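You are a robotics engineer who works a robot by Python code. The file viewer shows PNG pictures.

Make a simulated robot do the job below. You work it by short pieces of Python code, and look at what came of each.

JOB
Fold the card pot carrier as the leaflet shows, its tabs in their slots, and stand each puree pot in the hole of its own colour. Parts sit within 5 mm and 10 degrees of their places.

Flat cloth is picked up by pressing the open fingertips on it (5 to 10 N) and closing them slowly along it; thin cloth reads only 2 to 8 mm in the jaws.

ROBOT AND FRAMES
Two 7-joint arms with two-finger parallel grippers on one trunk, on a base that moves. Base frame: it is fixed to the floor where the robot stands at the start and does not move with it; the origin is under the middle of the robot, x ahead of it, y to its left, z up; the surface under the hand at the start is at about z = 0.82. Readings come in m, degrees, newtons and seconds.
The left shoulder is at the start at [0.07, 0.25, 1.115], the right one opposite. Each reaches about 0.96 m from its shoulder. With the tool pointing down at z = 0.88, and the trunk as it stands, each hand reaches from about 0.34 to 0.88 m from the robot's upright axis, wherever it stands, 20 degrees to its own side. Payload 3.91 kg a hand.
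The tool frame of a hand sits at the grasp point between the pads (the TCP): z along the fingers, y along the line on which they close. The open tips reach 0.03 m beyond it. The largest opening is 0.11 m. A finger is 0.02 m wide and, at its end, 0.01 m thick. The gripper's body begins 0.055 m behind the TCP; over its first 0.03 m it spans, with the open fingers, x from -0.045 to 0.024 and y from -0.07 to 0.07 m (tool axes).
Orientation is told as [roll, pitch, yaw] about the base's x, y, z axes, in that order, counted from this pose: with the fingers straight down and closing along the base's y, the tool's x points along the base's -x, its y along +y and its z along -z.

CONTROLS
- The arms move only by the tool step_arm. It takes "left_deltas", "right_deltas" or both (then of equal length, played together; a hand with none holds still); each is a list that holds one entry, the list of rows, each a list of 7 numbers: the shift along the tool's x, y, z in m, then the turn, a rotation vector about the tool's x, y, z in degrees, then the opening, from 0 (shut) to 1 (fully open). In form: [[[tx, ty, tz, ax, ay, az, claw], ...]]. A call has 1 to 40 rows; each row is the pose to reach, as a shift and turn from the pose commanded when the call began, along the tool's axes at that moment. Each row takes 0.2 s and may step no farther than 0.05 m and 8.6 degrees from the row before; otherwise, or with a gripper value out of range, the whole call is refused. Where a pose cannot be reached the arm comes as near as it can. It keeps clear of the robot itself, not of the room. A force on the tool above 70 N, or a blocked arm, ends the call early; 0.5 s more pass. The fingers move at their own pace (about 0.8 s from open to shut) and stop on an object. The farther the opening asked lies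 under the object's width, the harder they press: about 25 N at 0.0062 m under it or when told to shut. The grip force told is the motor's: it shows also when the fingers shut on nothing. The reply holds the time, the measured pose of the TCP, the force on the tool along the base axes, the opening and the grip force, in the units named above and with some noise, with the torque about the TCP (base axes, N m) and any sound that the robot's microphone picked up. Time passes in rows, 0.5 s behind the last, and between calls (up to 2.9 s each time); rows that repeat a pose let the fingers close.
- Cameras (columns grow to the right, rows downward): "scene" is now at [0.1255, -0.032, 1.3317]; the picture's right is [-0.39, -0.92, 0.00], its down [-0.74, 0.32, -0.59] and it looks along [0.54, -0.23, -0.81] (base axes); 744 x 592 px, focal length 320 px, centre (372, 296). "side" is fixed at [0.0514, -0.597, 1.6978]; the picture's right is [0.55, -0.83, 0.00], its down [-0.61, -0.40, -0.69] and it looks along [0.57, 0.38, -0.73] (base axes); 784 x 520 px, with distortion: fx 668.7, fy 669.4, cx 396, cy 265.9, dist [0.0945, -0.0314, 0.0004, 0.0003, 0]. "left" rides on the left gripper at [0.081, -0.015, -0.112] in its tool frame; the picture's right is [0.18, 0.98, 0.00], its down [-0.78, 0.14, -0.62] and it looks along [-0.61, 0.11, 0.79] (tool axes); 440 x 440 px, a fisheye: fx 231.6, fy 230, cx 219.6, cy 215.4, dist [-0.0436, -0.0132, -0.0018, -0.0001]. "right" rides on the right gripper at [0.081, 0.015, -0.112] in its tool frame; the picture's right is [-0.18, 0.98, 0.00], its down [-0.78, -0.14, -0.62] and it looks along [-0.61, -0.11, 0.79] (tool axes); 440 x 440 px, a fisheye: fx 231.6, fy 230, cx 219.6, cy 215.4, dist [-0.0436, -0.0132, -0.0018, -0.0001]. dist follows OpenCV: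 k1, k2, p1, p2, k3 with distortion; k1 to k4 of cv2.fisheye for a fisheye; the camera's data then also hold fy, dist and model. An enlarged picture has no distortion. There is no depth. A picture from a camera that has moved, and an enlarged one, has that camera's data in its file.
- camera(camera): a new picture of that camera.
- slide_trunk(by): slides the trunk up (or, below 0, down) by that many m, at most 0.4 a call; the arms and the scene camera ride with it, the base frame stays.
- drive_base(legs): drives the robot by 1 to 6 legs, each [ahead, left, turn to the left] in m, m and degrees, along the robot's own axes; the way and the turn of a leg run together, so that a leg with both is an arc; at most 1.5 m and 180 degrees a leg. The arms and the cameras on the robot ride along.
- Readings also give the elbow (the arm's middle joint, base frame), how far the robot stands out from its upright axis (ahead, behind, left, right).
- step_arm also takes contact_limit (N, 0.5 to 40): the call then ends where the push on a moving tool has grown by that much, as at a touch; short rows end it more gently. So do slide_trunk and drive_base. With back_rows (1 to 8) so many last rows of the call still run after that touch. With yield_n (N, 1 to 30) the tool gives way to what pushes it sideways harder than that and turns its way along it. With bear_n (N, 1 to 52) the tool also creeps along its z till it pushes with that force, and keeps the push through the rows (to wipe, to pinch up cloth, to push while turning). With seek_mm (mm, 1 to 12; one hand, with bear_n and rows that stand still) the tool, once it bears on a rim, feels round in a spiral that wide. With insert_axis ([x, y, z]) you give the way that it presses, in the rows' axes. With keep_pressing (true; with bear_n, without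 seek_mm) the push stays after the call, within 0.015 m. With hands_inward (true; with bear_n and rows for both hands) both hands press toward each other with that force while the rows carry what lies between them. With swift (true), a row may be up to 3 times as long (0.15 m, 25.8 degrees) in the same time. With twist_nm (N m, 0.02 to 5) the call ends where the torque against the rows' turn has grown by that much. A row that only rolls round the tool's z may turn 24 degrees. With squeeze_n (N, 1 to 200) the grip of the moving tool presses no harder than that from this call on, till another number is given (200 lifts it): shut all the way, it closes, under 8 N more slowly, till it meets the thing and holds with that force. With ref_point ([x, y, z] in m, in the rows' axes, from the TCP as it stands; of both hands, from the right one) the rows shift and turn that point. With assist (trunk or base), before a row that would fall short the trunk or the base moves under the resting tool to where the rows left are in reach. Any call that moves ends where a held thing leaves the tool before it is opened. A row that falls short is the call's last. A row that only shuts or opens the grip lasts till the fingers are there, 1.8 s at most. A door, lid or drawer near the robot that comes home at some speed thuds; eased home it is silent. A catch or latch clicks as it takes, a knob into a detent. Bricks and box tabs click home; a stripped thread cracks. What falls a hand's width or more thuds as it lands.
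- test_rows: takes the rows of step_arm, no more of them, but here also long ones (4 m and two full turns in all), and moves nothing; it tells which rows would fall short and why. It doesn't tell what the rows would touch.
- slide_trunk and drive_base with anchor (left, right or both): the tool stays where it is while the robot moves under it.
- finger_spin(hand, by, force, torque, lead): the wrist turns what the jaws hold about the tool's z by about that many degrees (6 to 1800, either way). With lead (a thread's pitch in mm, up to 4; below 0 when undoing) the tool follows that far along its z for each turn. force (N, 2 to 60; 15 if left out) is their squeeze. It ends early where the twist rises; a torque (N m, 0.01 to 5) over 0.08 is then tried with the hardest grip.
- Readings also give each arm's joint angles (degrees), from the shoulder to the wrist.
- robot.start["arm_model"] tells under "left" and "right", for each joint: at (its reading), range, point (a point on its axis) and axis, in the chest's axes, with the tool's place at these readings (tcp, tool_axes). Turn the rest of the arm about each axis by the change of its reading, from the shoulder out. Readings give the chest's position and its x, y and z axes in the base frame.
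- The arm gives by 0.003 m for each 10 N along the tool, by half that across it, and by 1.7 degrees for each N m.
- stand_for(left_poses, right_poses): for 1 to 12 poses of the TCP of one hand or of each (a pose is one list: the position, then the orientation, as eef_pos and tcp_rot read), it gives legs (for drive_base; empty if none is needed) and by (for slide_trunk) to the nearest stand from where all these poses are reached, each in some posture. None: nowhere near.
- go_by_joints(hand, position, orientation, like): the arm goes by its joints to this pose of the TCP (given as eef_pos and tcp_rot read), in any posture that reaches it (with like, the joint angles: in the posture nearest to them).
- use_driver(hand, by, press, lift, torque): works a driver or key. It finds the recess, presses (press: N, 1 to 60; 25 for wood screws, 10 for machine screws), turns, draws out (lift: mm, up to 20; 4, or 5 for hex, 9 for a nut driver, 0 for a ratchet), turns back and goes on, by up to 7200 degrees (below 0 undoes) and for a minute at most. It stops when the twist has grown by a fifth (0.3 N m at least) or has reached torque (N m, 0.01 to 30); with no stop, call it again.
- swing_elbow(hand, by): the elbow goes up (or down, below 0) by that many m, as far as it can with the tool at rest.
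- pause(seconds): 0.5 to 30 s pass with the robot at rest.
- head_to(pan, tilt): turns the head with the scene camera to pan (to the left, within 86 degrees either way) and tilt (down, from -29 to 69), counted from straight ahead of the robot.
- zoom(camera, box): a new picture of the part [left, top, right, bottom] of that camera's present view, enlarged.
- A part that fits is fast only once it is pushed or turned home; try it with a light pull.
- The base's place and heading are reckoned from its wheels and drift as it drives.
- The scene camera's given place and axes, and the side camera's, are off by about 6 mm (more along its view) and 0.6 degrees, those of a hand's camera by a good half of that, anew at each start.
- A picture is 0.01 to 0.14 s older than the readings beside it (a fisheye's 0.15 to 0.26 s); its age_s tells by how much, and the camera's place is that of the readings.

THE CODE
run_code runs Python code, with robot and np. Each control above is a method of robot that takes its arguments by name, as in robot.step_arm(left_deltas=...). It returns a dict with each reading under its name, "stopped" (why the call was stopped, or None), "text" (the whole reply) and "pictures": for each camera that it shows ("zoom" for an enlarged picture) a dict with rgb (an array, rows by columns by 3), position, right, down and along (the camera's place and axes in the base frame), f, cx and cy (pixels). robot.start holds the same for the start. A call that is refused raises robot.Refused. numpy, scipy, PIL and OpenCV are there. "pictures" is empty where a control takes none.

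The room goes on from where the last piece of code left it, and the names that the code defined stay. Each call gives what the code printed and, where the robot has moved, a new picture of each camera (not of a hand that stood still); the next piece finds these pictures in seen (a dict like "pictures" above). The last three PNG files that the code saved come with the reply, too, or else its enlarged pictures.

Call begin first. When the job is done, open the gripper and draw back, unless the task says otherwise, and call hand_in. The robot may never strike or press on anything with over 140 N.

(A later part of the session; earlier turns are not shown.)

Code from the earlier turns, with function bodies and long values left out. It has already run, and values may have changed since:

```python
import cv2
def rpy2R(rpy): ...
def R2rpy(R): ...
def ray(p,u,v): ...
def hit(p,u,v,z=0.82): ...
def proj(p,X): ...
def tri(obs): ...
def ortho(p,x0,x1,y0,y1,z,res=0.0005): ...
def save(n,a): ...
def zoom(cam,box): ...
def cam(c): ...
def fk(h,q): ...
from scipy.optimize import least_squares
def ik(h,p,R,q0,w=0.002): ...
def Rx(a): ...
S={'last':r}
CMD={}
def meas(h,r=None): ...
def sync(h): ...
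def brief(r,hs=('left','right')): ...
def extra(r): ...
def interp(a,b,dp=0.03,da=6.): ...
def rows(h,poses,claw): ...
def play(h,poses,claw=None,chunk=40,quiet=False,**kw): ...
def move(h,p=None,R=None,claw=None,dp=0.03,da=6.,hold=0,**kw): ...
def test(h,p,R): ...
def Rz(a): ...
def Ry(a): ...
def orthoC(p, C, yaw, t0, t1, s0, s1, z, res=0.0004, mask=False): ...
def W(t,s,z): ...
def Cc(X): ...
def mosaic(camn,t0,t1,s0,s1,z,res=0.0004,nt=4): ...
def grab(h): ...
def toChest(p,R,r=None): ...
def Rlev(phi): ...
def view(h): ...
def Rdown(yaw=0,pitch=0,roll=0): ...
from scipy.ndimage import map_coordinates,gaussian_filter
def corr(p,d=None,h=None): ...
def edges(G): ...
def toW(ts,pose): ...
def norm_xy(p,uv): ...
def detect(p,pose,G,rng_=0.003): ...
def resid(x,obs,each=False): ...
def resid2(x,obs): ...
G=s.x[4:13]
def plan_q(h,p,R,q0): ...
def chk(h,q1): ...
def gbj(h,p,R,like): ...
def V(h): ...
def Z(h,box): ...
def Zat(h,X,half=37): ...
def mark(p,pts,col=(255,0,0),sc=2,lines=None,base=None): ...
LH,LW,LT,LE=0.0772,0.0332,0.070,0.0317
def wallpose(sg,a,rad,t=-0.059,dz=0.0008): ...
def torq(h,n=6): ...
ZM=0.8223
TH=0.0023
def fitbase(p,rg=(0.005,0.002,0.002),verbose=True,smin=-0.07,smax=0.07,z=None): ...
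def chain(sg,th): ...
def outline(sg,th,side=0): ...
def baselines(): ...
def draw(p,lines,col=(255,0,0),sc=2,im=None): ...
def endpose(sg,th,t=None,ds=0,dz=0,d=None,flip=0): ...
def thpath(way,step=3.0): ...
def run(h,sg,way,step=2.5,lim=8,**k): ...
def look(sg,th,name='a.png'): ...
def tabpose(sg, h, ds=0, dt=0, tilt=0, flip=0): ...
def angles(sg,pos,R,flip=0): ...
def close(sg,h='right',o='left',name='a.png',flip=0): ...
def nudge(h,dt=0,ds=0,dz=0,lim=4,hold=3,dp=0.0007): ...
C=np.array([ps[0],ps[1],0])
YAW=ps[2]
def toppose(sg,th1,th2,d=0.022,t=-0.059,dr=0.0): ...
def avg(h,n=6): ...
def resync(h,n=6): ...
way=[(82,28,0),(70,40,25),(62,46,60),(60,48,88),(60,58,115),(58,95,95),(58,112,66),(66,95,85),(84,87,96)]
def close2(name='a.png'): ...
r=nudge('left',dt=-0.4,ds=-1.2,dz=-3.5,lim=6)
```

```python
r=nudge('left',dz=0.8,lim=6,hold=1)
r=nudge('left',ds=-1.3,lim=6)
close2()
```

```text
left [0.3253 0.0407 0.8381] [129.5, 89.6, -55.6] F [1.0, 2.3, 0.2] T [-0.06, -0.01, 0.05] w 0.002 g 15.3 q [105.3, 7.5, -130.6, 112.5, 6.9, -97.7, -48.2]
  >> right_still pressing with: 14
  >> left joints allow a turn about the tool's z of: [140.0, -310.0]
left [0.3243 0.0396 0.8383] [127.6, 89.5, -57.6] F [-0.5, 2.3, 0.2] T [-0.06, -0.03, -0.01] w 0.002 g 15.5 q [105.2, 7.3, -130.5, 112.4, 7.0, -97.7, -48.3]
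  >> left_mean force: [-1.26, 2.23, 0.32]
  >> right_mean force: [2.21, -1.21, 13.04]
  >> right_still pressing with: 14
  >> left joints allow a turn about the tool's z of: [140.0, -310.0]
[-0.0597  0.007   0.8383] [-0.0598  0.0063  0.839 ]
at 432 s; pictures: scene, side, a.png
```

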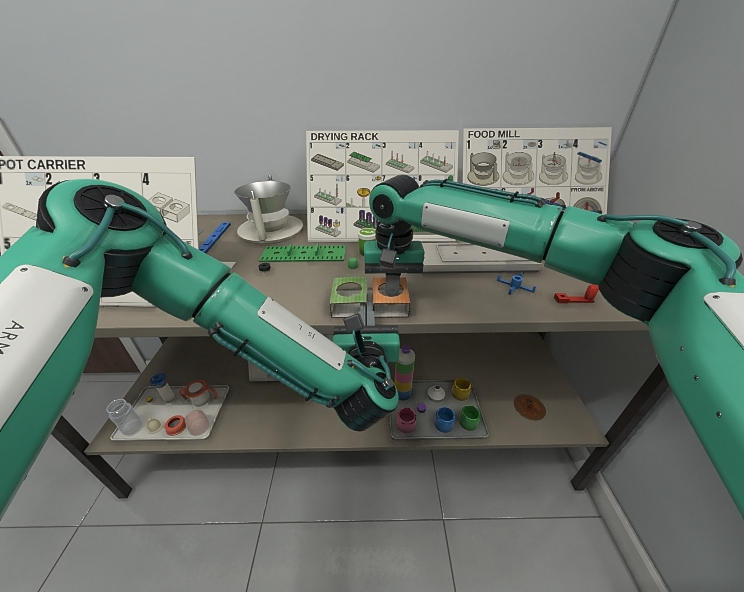

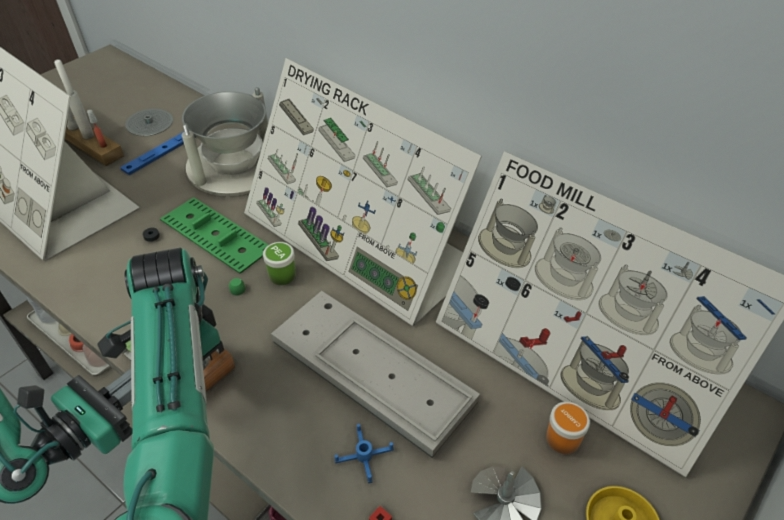

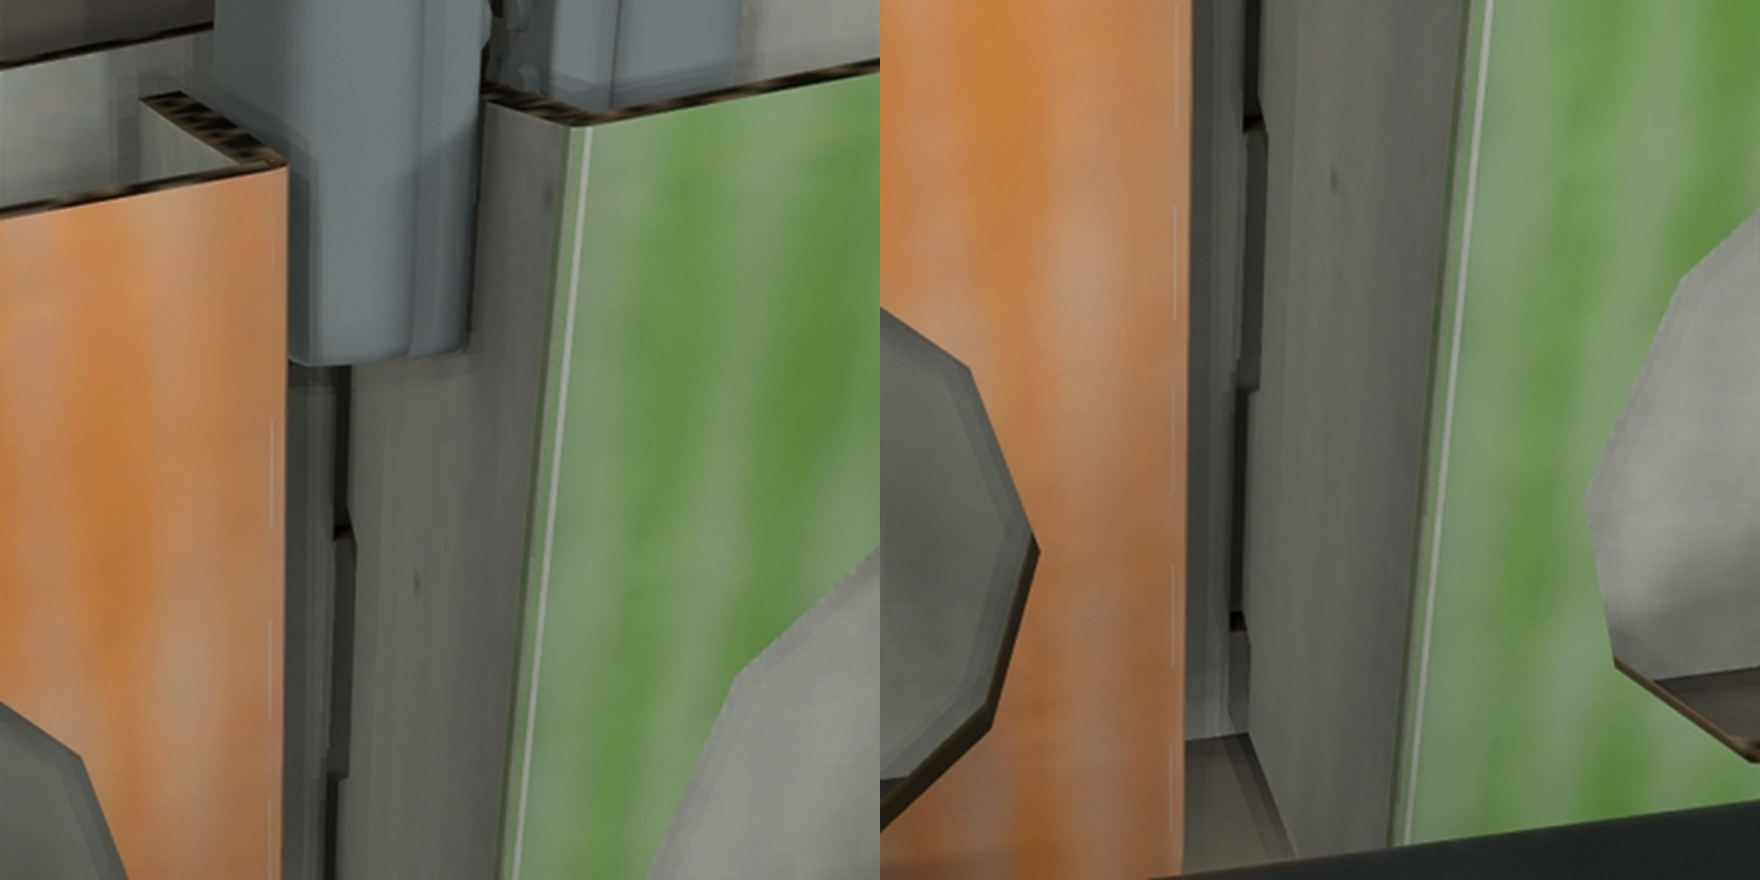

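```python
r=nudge('left',ds=0.35,dz=-4.8,lim=8,dp=0.0005)
close2()
```

```text
left [0.3243 0.038  0.8352] [172.8, 89.6, -12.2] F [0.6, -2.4, 5.3] T [0.15, 0.04, -0.09] w 0.002 g 15.5 q [104.9, 7.2, -130.8, 112.2, 6.6, -97.7, -48.4]
  >> left_mean force: [0.67, -2.04, 5.18]
  >> right_mean force: [2.57, -0.28, 13.24]
  >> right_still pressing with: 14
  >> left joints allow a turn about the tool's z of: [140.0, -310.0]
  >> heard: click, click
[-0.0596  0.0054  0.8351] [-0.0598  0.0067  0.8342]
at 435 s; pictures: scene, left, side, a.png
```

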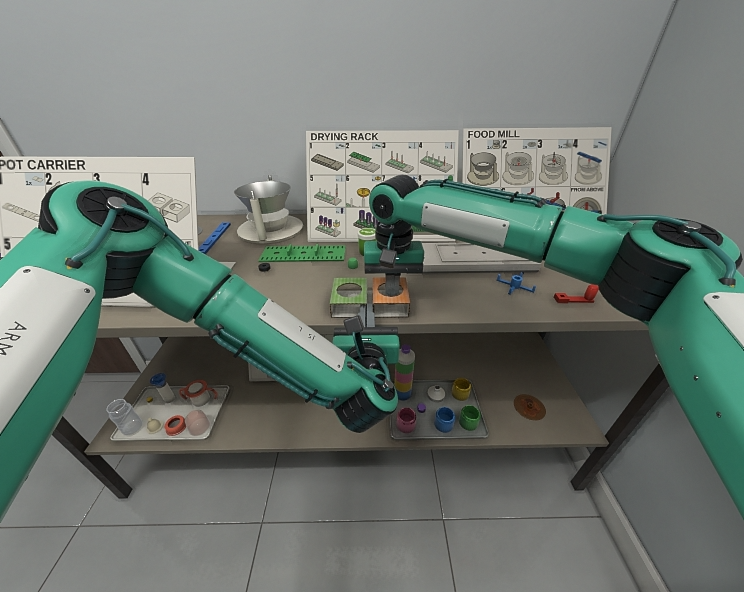

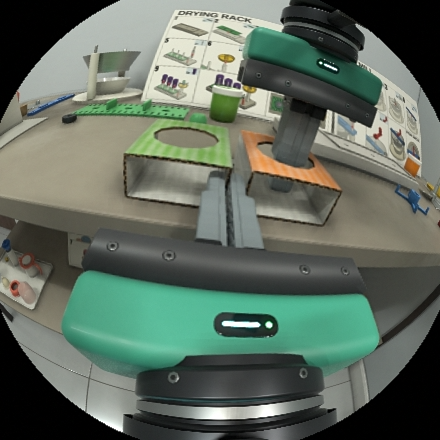

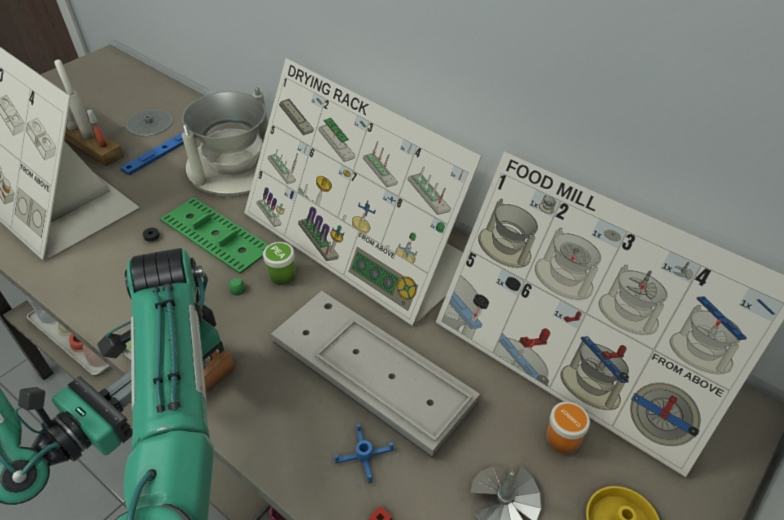

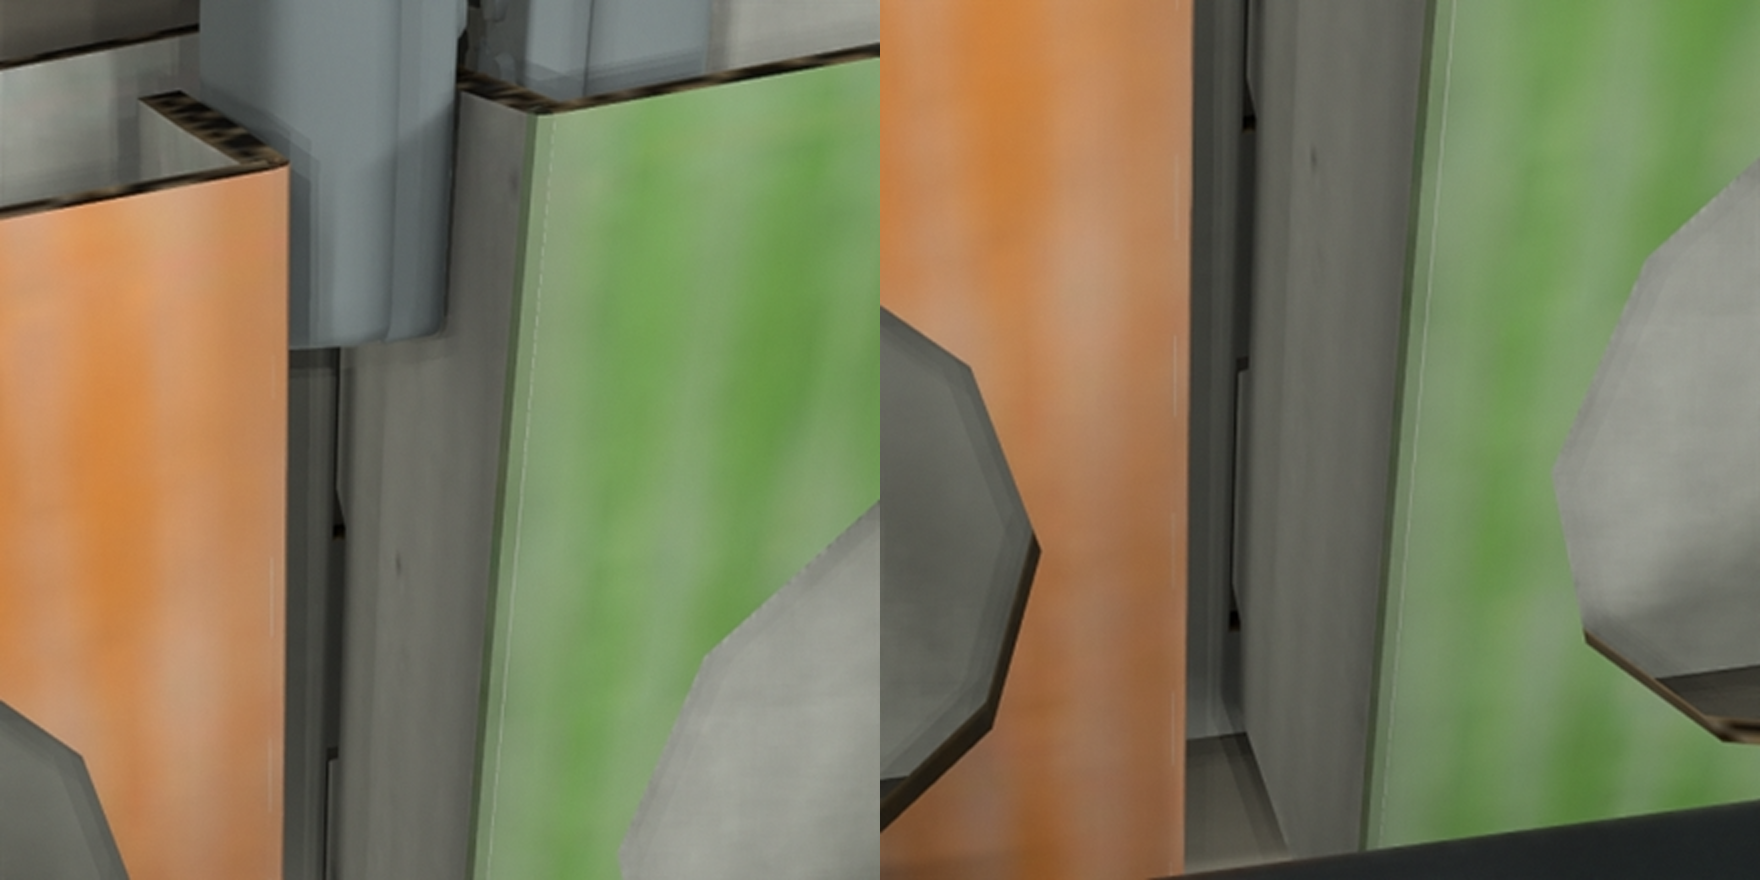

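```python
r=nudge('left',dz=1.5,ds=0.3,lim=8)
r=move('left',CMD['left'][0]+Rz(YAW)@[0,0.0006,0],claw=0.052,hold=4)
close2('b.png')
r=nudge('left',dt=-45,dp=0.002,hold=1,lim=3)
assert not r['stopped']
r=move('left',claw=0.45,hold=4,quiet=True)
view('left')
p=Zat('left',W(-0.04,0.0,0.84),70);save('a.png',cv2.resize(p['rgb'],None,fx=2,fy=2,interpolation=cv2.INTER_CUBIC))
```

```text
left [0.3242 0.0381 0.8351] [174.4, 89.6, -10.9] F [1.6, -2.5, 2.0] T [0.15, -0.07, -0.08] w 0.002 g 15.2 q [105.0, 7.2, -130.8, 112.3, 6.6, -97.7, -48.4]
  >> left_mean force: [1.34, -2.45, 1.78]
  >> right_mean force: [1.66, -0.62, 12.83]
  >> right_still pressing with: 14
  >> left joints allow a turn about the tool's z of: [140.0, -310.0]
left [0.3255 0.0405 0.8356] [122.5, 89.4, -62.9] F [-0.3, -1.3, -0.8] T [0.01, 0.04, -0.03] w 0.0067 g 0.1 q [104.9, 7.5, -130.8, 112.4, 6.4, -97.6, -48.0]
  >> left_mean force: [-0.16, -0.39, -0.41]
  >> right_mean force: [0.2, -0.5, 14.46]
  >> right_still pressing with: 14
  >> left joints allow a turn about the tool's z of: [140.0, -310.0]
[-0.0585  0.008   0.8357] [-0.0598  0.0076  0.8357]
left [0.2797 0.0447 0.8352] [122.3, 89.4, -63.0] F [0.4, 0.1, 0.0] T [-0.05, 0.0, 0.0] w 0.0066 g 0.2 q [104.2, 6.8, -129.8, 118.5, 6.7, -104.8, -48.0]
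  >> right_still pressing with: 14
  >> left joints allow a turn about the tool's z of: [150.0, -310.0]
at 446 s; pictures: scene, left, side, b.png, a.png
```

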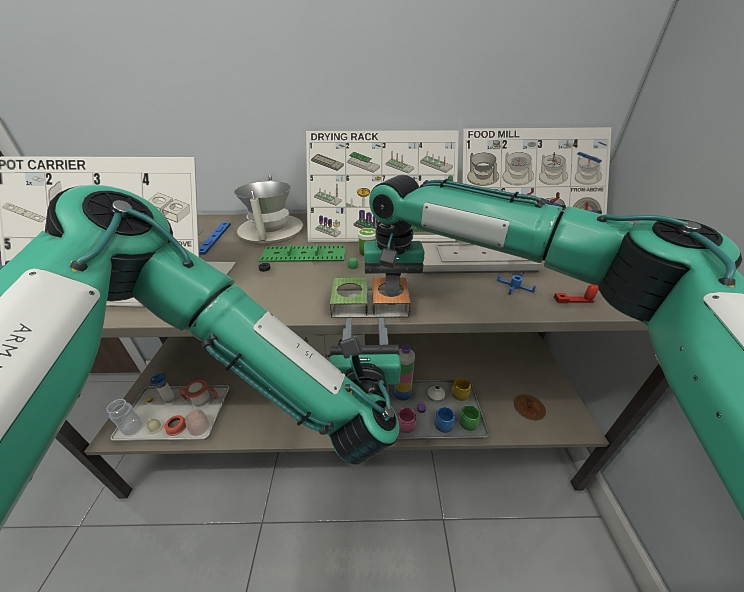

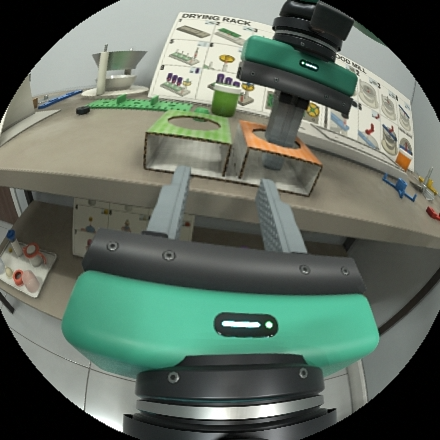

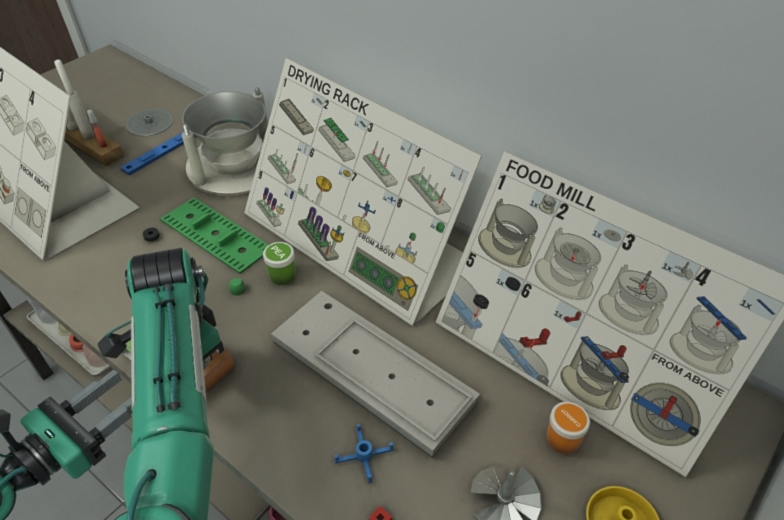

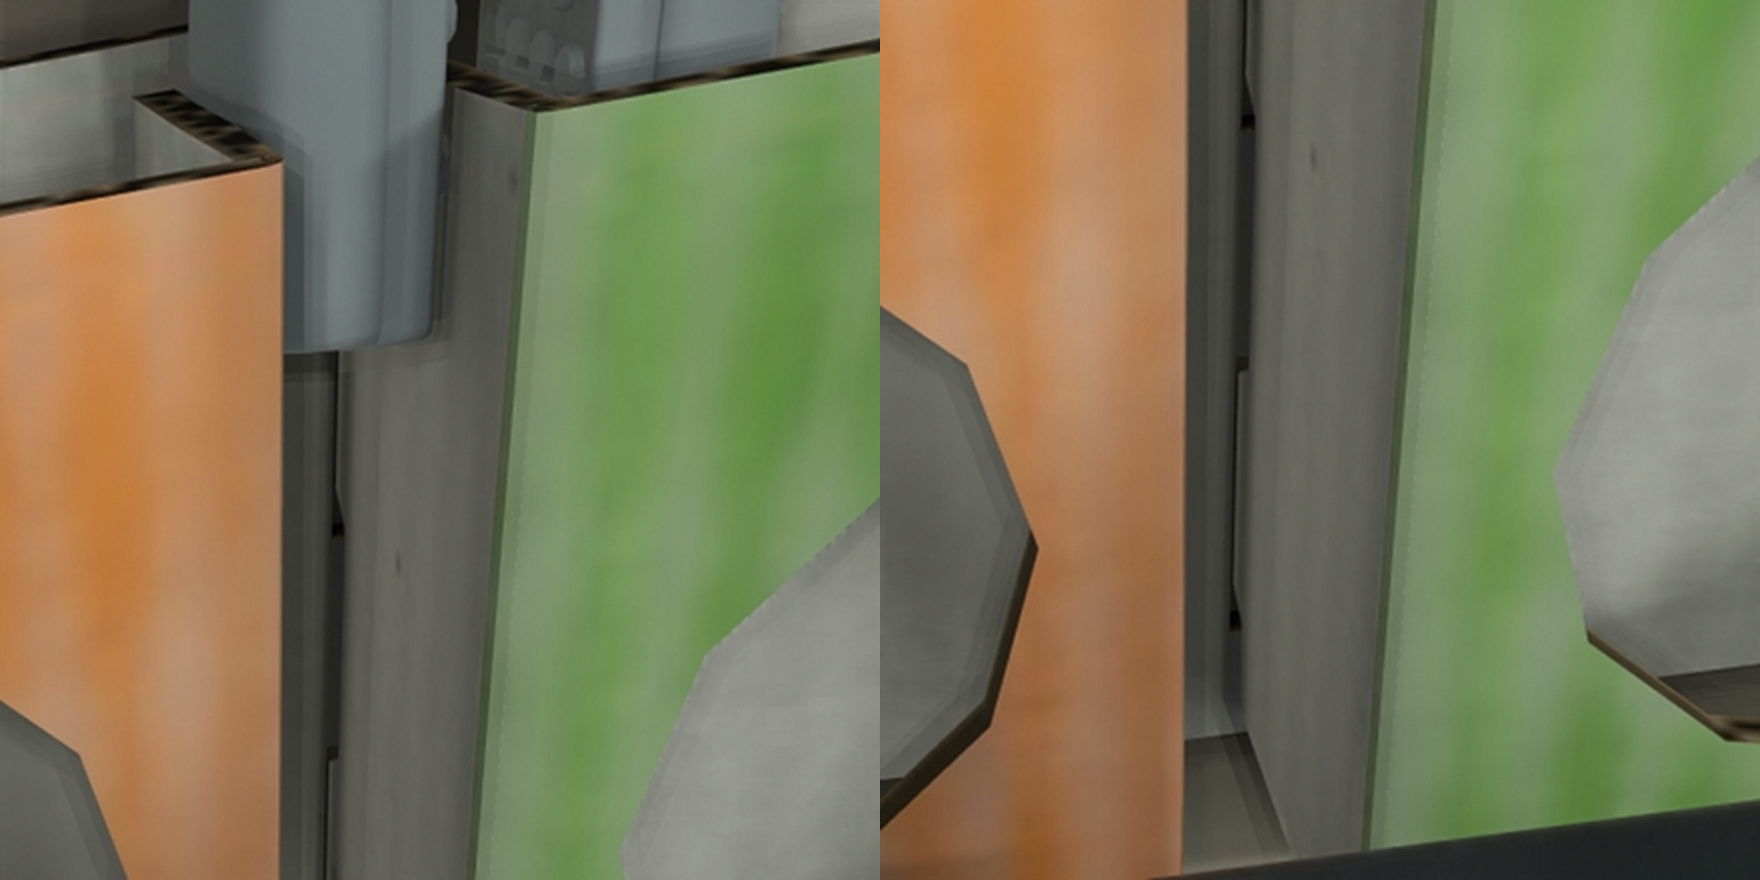

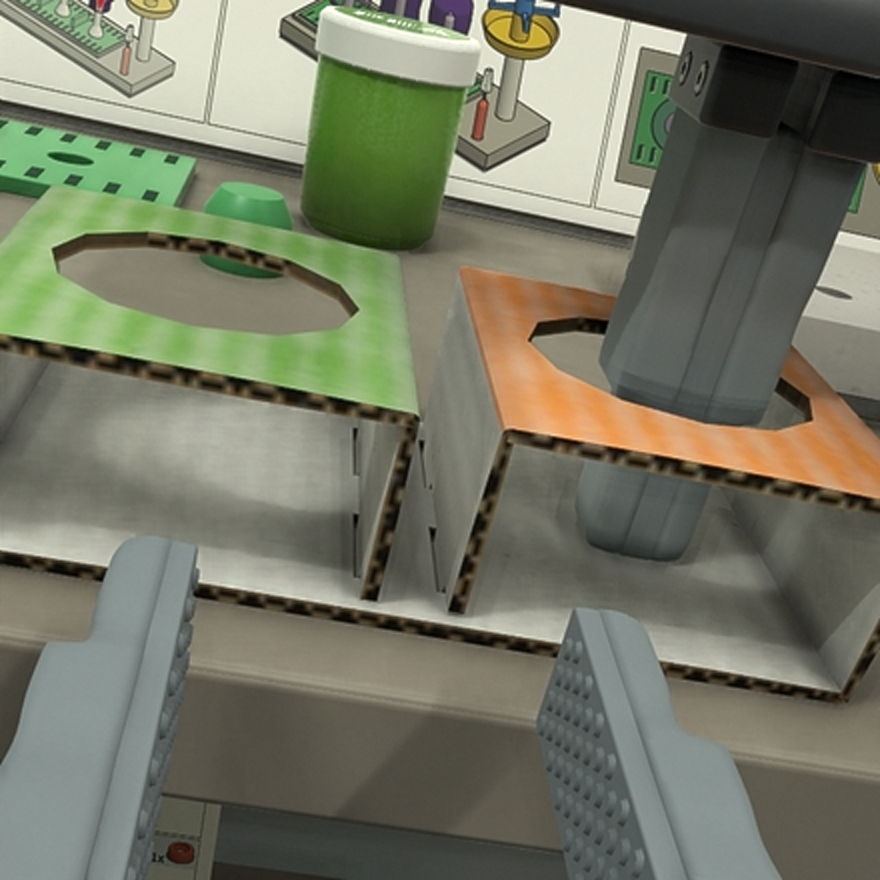

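```python
r=move('right',meas('right')[0]+[0,0,0.012],dp=0.003,quiet=True);sync('right')
r=move('right',CMD['right'][0]+[0,0,0.06],dp=0.01,contact_limit=3,quiet=True)
r=move('right',W(-0.05,-0.22,1.0),Rdown(),claw=0.8)
r=move('left',W(-0.14,0.12,0.92),Rlev(0),quiet=True)
r=move('left',W(-0.14,0.14,0.96),Rlev(-90),quiet=True)
r=move('left',W(-0.14,0.14,0.98),Rlev(180),quiet=True)
r=move('left',W(-0.14,0.14,1.0),Rdown(),claw=0.8)
r=robot.slide_trunk(by=0.15);S['last']=r;brief(r);sync('left');sync('right');print(r['left_elbow'],r['right_elbow'],r['stands out'])
c=cam('scene')
a=zoom('scene',[310,215,430,310]);b=zoom('scene',[490,200,610,295]);save('a.png',np.hstack([a['rgb'],b['rgb']]))
```

```text
right [ 0.313  -0.1878  0.999 ] [0.0, -0.1, -5.4] F [-0.5, -0.4, 1.3] T [-0.02, 0.0, 0.01] w 0.088 g 0.0 q [109.1, 36.9, -88.7, 83.8, 104.0, -103.9, 48.5]
  >> right joints allow a turn about the tool's z of: [130.0, -220.0]
left [0.2552 0.1784 0.999 ] [0.0, -0.2, -5.2] F [-0.2, -0.2, 0.9] T [-0.01, 0.02, 0.0] w 0.0877 g 0.1 q [108.3, 35.6, -83.3, 100.6, 108.0, -103.8, 68.6]
  >> left joints allow a turn about the tool's z of: [240.0, -110.0]
left [0.2573 0.1801 1.1478] [0.0, -0.1, -5.2] F [0.5, -0.1, -0.6] T [0.03, 0.01, 0.02] w 0.0877 g 0.2 q [108.7, 35.5, -83.5, 100.4, 108.3, -103.8, 68.5]
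right [ 0.3148 -0.188   1.1496] [-0.1, 0.0, -5.5] F [0.2, -1.2, 0.1] T [-0.01, -0.04, 0.01] w 0.088 g 0.0 q [109.1, 36.9, -88.5, 83.6, 103.9, -104.2, 48.5]
[0.1342, 0.5188, 1.2447] [0.0355, -0.4195, 1.2468] [0.695, 0.29, 0.539, 0.548]
at 467 s; pictures: scene, right, left, side, a.png
```

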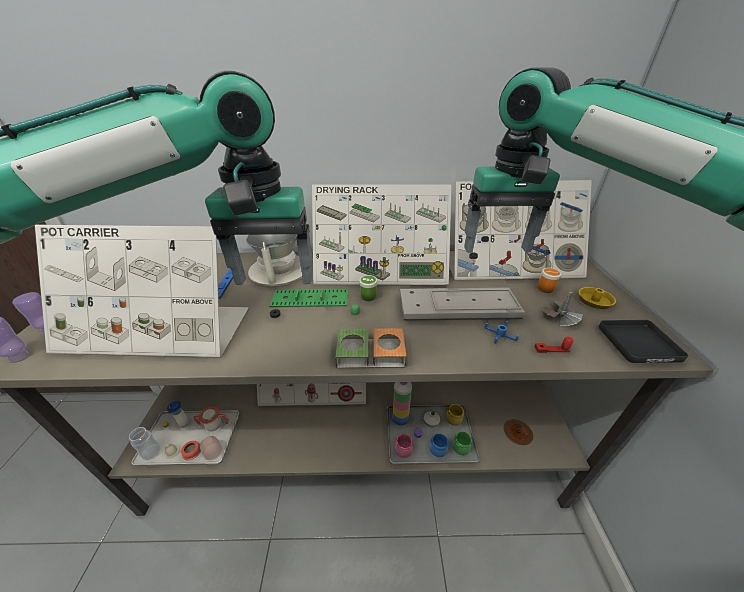

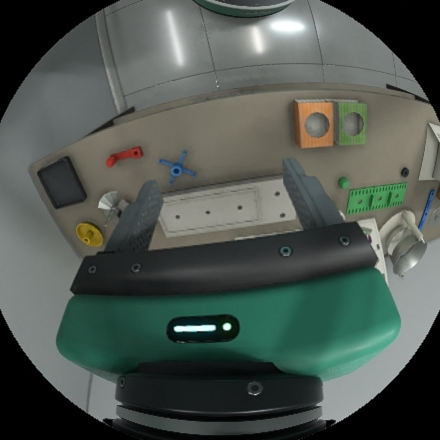

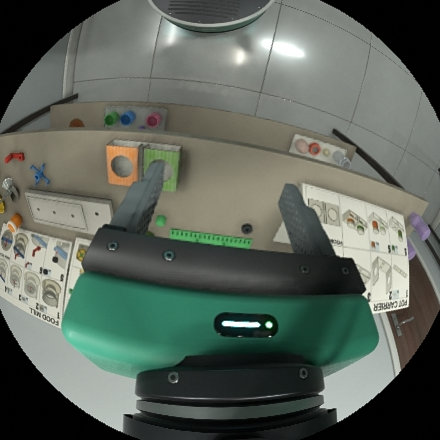

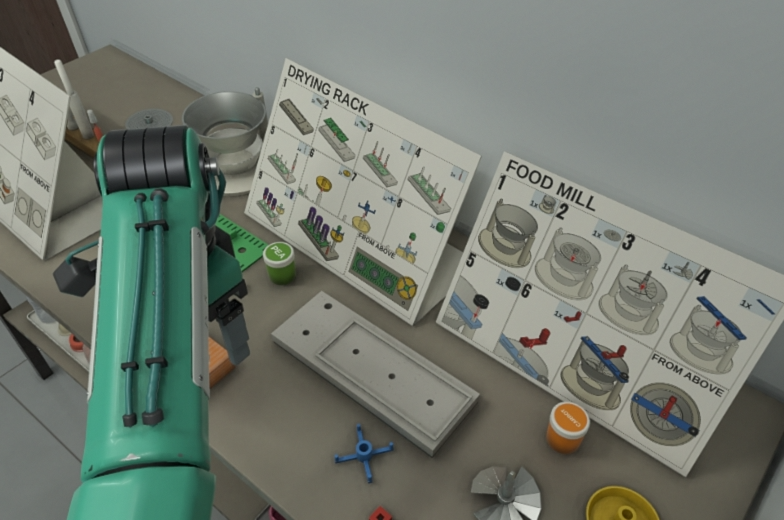

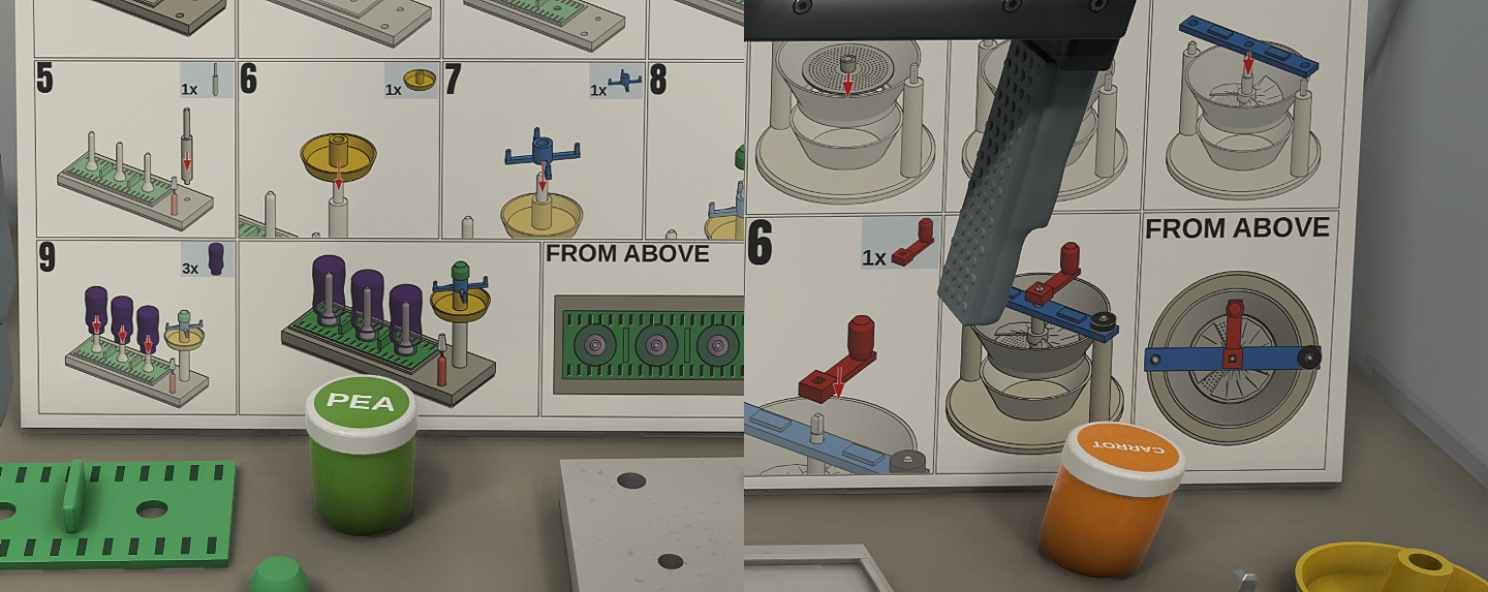

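```python
sd=cam('side')
for n,u,v in [('green lid',(368,280),(279,252)),('orange lid',(551,272),(569,416)),('L1 top left',(311,184),(287,58)),('L1 top right',(451,184),(481,154)),('L1 bot left',(313,284),(245,215)),('L1 bot right',(448,286),(414,324)),('L2 top left',(456,181),(504,152)),('L2 bot left',(455,278),(437,325)),('L2 bot right',(586,277),(686,476))]:
    X,e=tri([(c,*u),(sd,*v)]);print(n,X,Cc(X),e)
r=robot.drive_base(legs=[[0.25,0,0]]);S['last']=r;brief(r);sync('left');sync('right');print(r['robot x, y, heading'],r['left_elbow'],r['right_elbow'])
r=robot.head_to(pan=-10,tilt=48);S['last']=r
```

```text
green lid [0.6077 0.0114 0.8912] [0.225  0.0046 0.8912] [0.0049, 0.0049]
orange lid [ 0.5878 -0.5224  0.8953] [ 0.2536 -0.5288  0.8953] [0.0078, 0.0078]
L1 top left [0.8435 0.1607 1.0925] [0.4464 0.1747 1.0925] [0.0065, 0.0065]
L1 top right [ 0.7894 -0.2555  1.096 ] [ 0.4302 -0.2448  1.096 ] [0.0068, 0.0068]
L1 bot left [0.688  0.1743 0.8345] [0.2903 0.1741 0.8345] [0.0065, 0.0065]
L1 bot right [ 0.6436 -0.2389  0.8316] [ 0.2835 -0.2414  0.8316] [0.0042, 0.0042]
L2 top left [ 0.8148 -0.2799  1.0956] [ 0.4577 -0.2667  1.0956] [0.0084, 0.0084]
L2 bot left [ 0.6634 -0.27    0.8402] [ 0.306  -0.2706  0.8402] [0.0106, 0.0106]
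L2 bot right [ 0.6274 -0.6808  0.8425] [ 0.3073 -0.683   0.8425] [0.0095, 0.0095]
left [0.5062 0.154  1.1477] [0.0, 0.1, -5.3] F [0.6, -0.2, -0.2] T [-0.02, 0.0, -0.01] w 0.0877 g 0.1 q [108.7, 35.5, -83.5, 100.4, 108.4, -103.8, 68.5]
right [ 0.5633 -0.2132  1.1488] [0.0, 0.3, -5.5] F [0.0, 0.4, -0.3] T [0.01, 0.05, 0.0] w 0.088 g 0.0 q [109.0, 36.7, -88.4, 83.5, 104.1, -104.4, 48.4]
[-0.0535, 0.0701, -5.8] [0.3821, 0.4935, 1.2444] [0.2835, -0.4411, 1.2461]
at 471 s; pictures: scene, right, left, side
```

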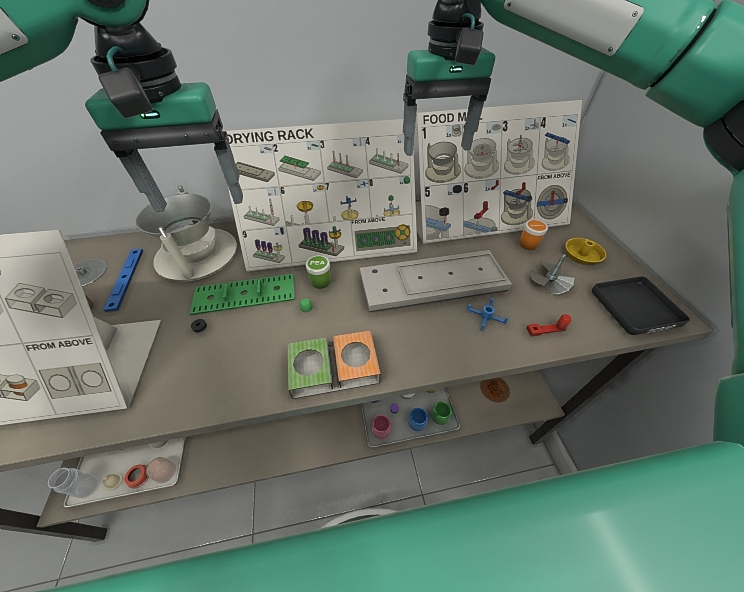

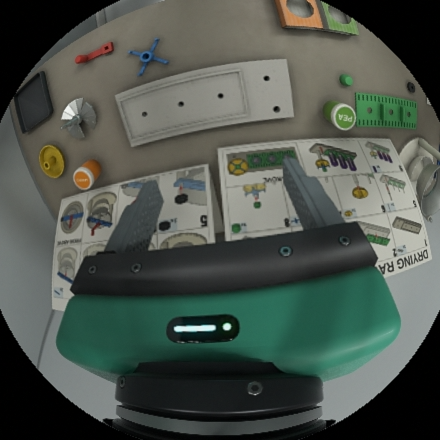

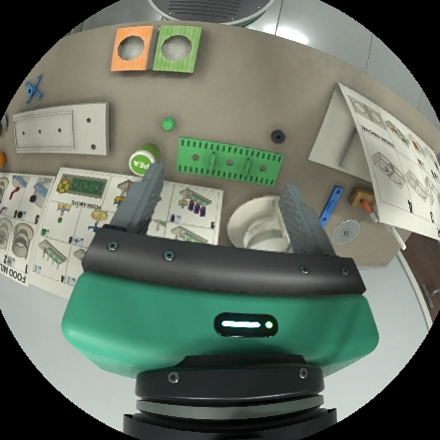

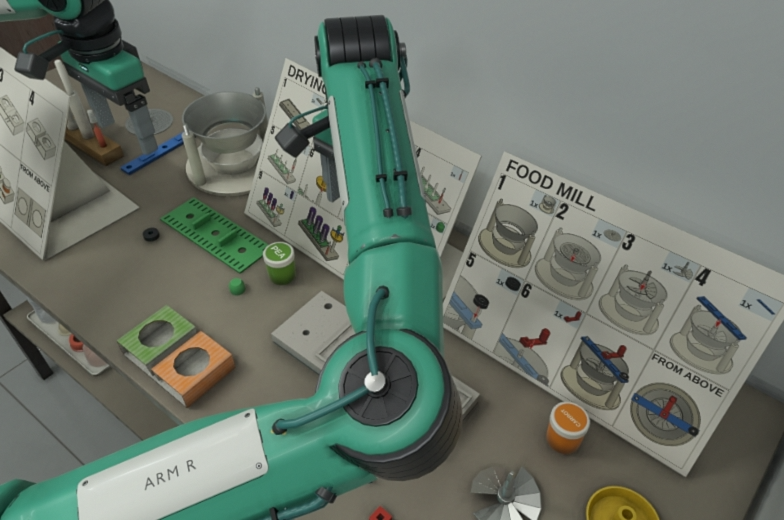

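```python
r=move('right',W(0.12,-0.42,1.08),Rdown(),quiet=True);print(r['right_elbow'],r['stands out'])
r=move('left',W(0.04,0.04,0.93),Rdown(),hold=2)
resync('left',3)
ZT=ZM+LW+TH/2
pl=view('left')
def holefit(p,sg,show=True):
    # ortho on the top plane; colour edge of the hole
    q=corr(p) if 'tcp' in p else p
    res=0.0002;o=orthoC(q,C,YAW,-0.055,0.055,sg*0.0422-0.045,sg*0.0422+0.045,ZT,res).astype(float)
    sat=(o[...,1]-o[...,2]) if sg>0 else (o[...,0]-o[...,2])
    sat=gaussian_filter(sat,1.5)
    c=np.array([275.,225.])
    for it in range(3):
        pts=[];ns=[]
        for k in range(12):
            a=np.radians(15+30*k);n=np.array([np.cos(a),np.sin(a)]);tt=np.array([-n[1],n[0]])
            for d in (-18,0,18):
                rr=np.arange(-30 if it==0 else -12,30 if it==0 else 12,0.5)+G[6]/res
                P=c+tt*d+rr[:,None]*n;I=map_coordinates(sat,P.T,order=1);g=np.gradient(I);j=g.argmax()
                if g[j]>0.8 and 1<j<len(g)-2: pts.append(P[j]);ns.append(n)
        pts=np.array(pts);ns=np.array(ns)
        s=least_squares(lambda x:((pts-x[:2])*ns).sum(1)-x[2],np.r_[c,G[6]/res],loss='soft_l1');c=s.x[:2]
    t=0.055-c[0]*res;ss=sg*0.0422+0.045-c[1]*res
    print('hole',sg,'t,s',round(t*1000,2),round(ss*1000,2),'apothem',round(s.x[2]*res*1000,2),'n',len(pts),'res',round(np.median(np.abs(s.fun))*res*1000,2))
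    im=o.astype(np.uint8).copy()
    for P in pts: cv2.circle(im,(int(P[1]),int(P[0])),2,(255,0,0),-1)
    return W(t,ss,ZT),im
hg,i1=holefit(pl,1);ho,i2=holefit(pl,-1);save('a.png',np.hstack([i1,i2]))
r=move('left',W(0.20,0.005,0.97),Rdown(),claw=0.75,hold=2,quiet=True)
view('left');p1=Zat('left',W(0.225,0.005,0.86),50);save('b.png',cv2.resize(p1['rgb'],None,fx=2,fy=2,interpolation=cv2.INTER_CUBIC))
```

```text
[0.1349, -0.5574, 1.1859] [0.615, 0.29, 0.538, 0.677]
left [0.4249 0.0619 0.9317] [0.0, 0.0, -5.3] F [0.8, -0.2, 0.2] T [0.0, 0.02, 0.0] w 0.0877 g 0.0 q [92.3, 26.7, -94.5, 114.5, 90.2, -85.9, 88.2]
  >> left_mean force: [0.13, 0.11, -0.12]
  >> right_mean force: [-0.3, 0.12, -0.4]
  >> left joints allow a turn about the tool's z of: [260.0, -80.0]
resync [-1.3962 -1.3689  1.9667] [ 0.      0.     -0.1019]
hole 1 t,s 1.22 41.86 apothem 26.2 n 36 res 0.14
hole -1 t,s 1.06 -43.33 apothem 26.2 n 36 res 0.1
at 481 s; pictures: scene, right, left, side, a.png, b.png
```

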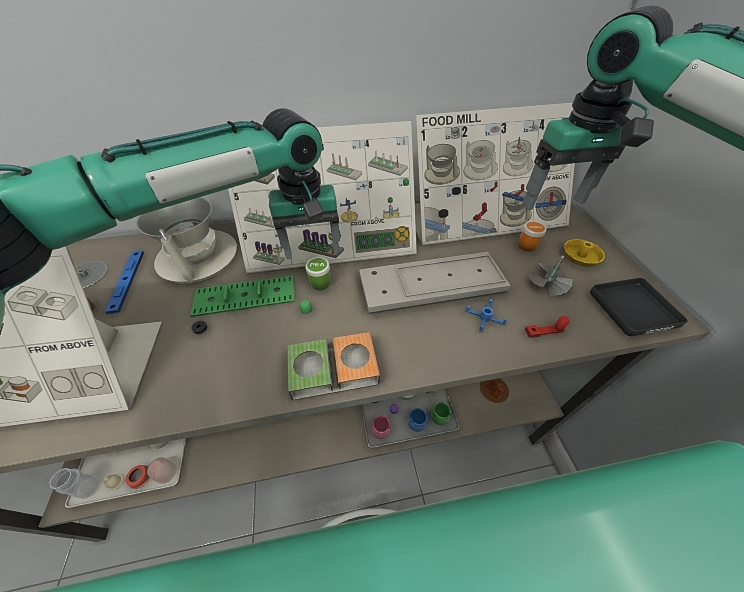

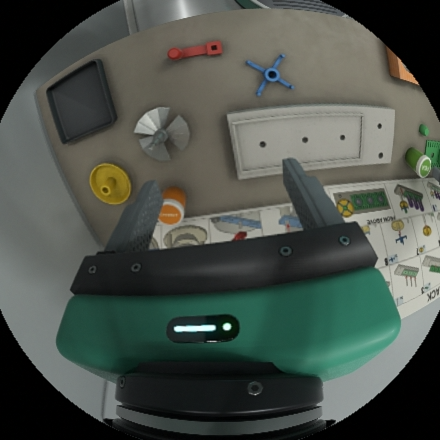

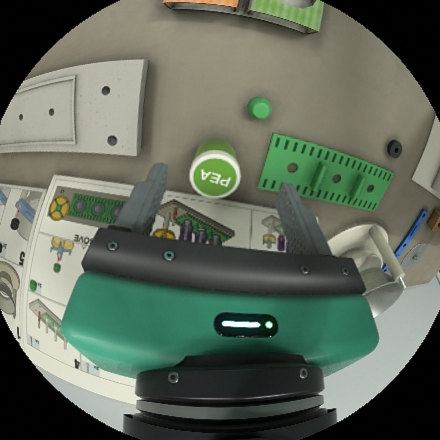

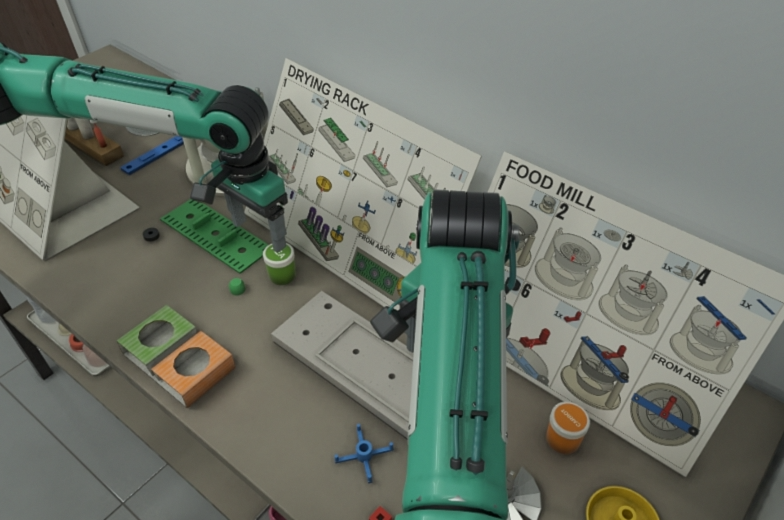

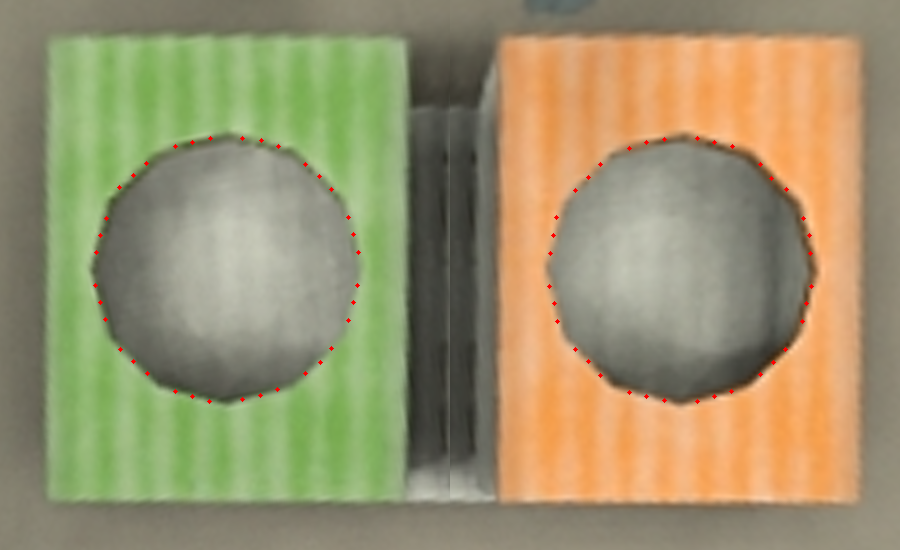

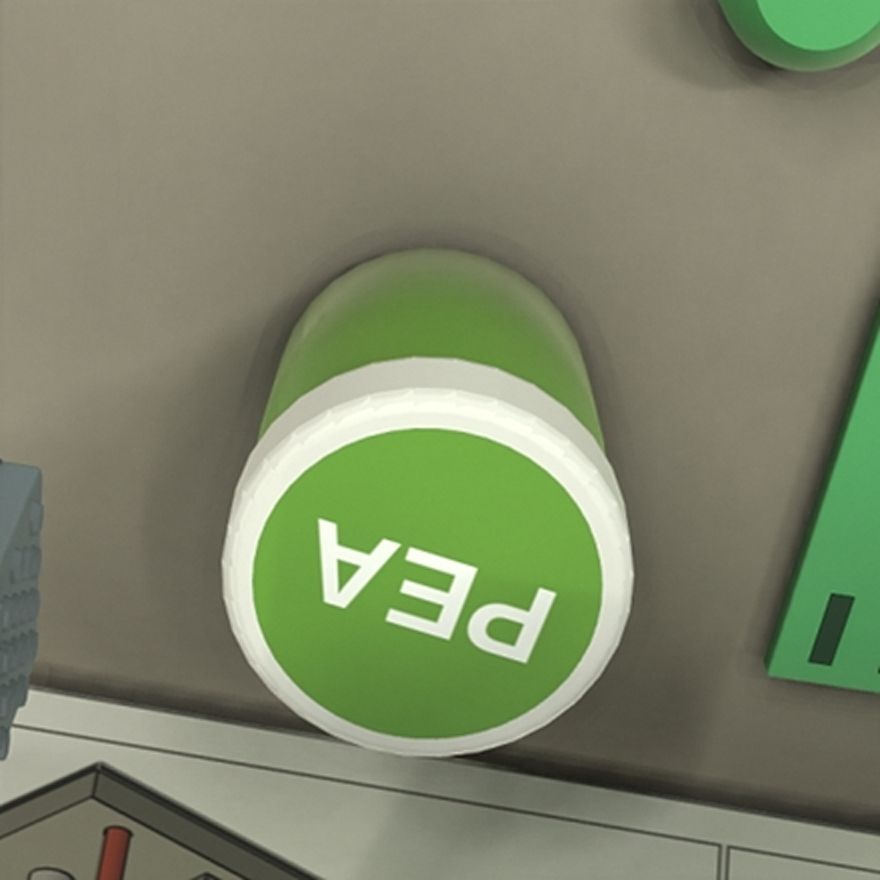

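```python
def labelpts(p,X,col):
    im=p['rgb'].astype(float);sat=(im[...,1]-im[...,2]) if col=='g' else (im[...,0]-im[...,2])
    white=(im.min(2)>150)&(sat<45)
    m=((sat>50)).astype(np.uint8)
    n,lab=cv2.connectedComponents(m,connectivity=4)
    uv=proj(p,[np.array(X)+0.012*np.array([np.cos(a),np.sin(a),0]) for a in np.linspace(0,6.28,16)]).astype(int)
    ls=[lab[v,u] for u,v in uv if 0<=u<440 and 0<=v<440 and lab[v,u]>0];k=max(set(ls),key=ls.count)
    cs,_=cv2.findContours((lab==k).astype(np.uint8),cv2.RETR_EXTERNAL,cv2.CHAIN_APPROX_NONE)
    return max(cs,key=len)[::3,0].astype(float)+0.5
def circfit(obs,X0,r0=0.02,fixz=None,fixr=None):
    def f(x):
        out=[]
        for p,uv in obs:
            D=np.c_[norm_xy(p,uv),np.ones(len(uv))]@np.stack([p['right'],p['down'],p['along']]);o=np.array(p['position'])
            Y=o+D*((x[2]-o[2])/D[:,2])[:,None];out.append((np.linalg.norm(Y[:,:2]-x[:2],axis=1)-x[3])/(o[2]-x[2])*200)
        if fixz is not None: out.append([(x[2]-fixz)*1e5])
        if fixr is not None: out.append([(x[3]-fixr)*1e5])
        return np.concatenate(out)
    s=least_squares(f,np.r_[X0,r0],loss='soft_l1',f_scale=0.3,x_scale=0.001);print('circle',Cc(s.x[:3]),'r',round(s.x[3],4),'res',np.median(np.abs(s.fun)).round(3));return s.x
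X0=hit(p1,213.5,291,0.885);print(Cc(X0))
o1=(p1,labelpts(p1,X0,'g'))
r=move('left',np.r_[(X0+Rz(YAW)@[0.045,0,0])[:2],0.975],hold=2,quiet=True)
view('left');p2=Zat('left',X0,50);o2=(p2,labelpts(p2,X0,'g'))
xg=circfit([o1,o2],X0)
r=move('left',np.r_[xg[:2],0.93],hold=2)
view('left');p3=Zat('left',xg[:3],60);o3=(p3,labelpts(p3,xg[:3],'g'))
xg=circfit([o1,o2,o3],xg[:3])
def ring(c,r,z): return [np.array([c[0]+r*np.cos(a),c[1]+r*np.sin(a),z]) for a in np.linspace(0,2*np.pi,25)]
save('a.png',np.hstack([draw(p,[ring(xg,xg[3],xg[2]),ring(xg,0.0245,xg[2]-0.003),ring(xg,0.0235,0.823)]) for p in (p2,p3)]))
```

```text
[0.227  0.0031 0.885 ]
circle [0.2307 0.0046 0.8807] r 0.0221 res 0.528
left [0.6146 0.0126 0.9309] [0.1, 0.0, -5.3] F [0.3, 0.3, 0.4] T [-0.03, 0.0, 0.01] w 0.0826 g 0.0 q [90.9, 13.5, -93.7, 74.0, 91.6, -86.8, 60.9]
  >> left_mean force: [-0.25, -0.07, -0.1]
  >> right_mean force: [-0.32, -0.22, -0.27]
  >> left joints allow a turn about the tool's z of: [230.0, -110.0]
circle [0.2303 0.0045 0.8833] r 0.0219 res 0.383
at 485 s; pictures: scene, left, side, a.png
```

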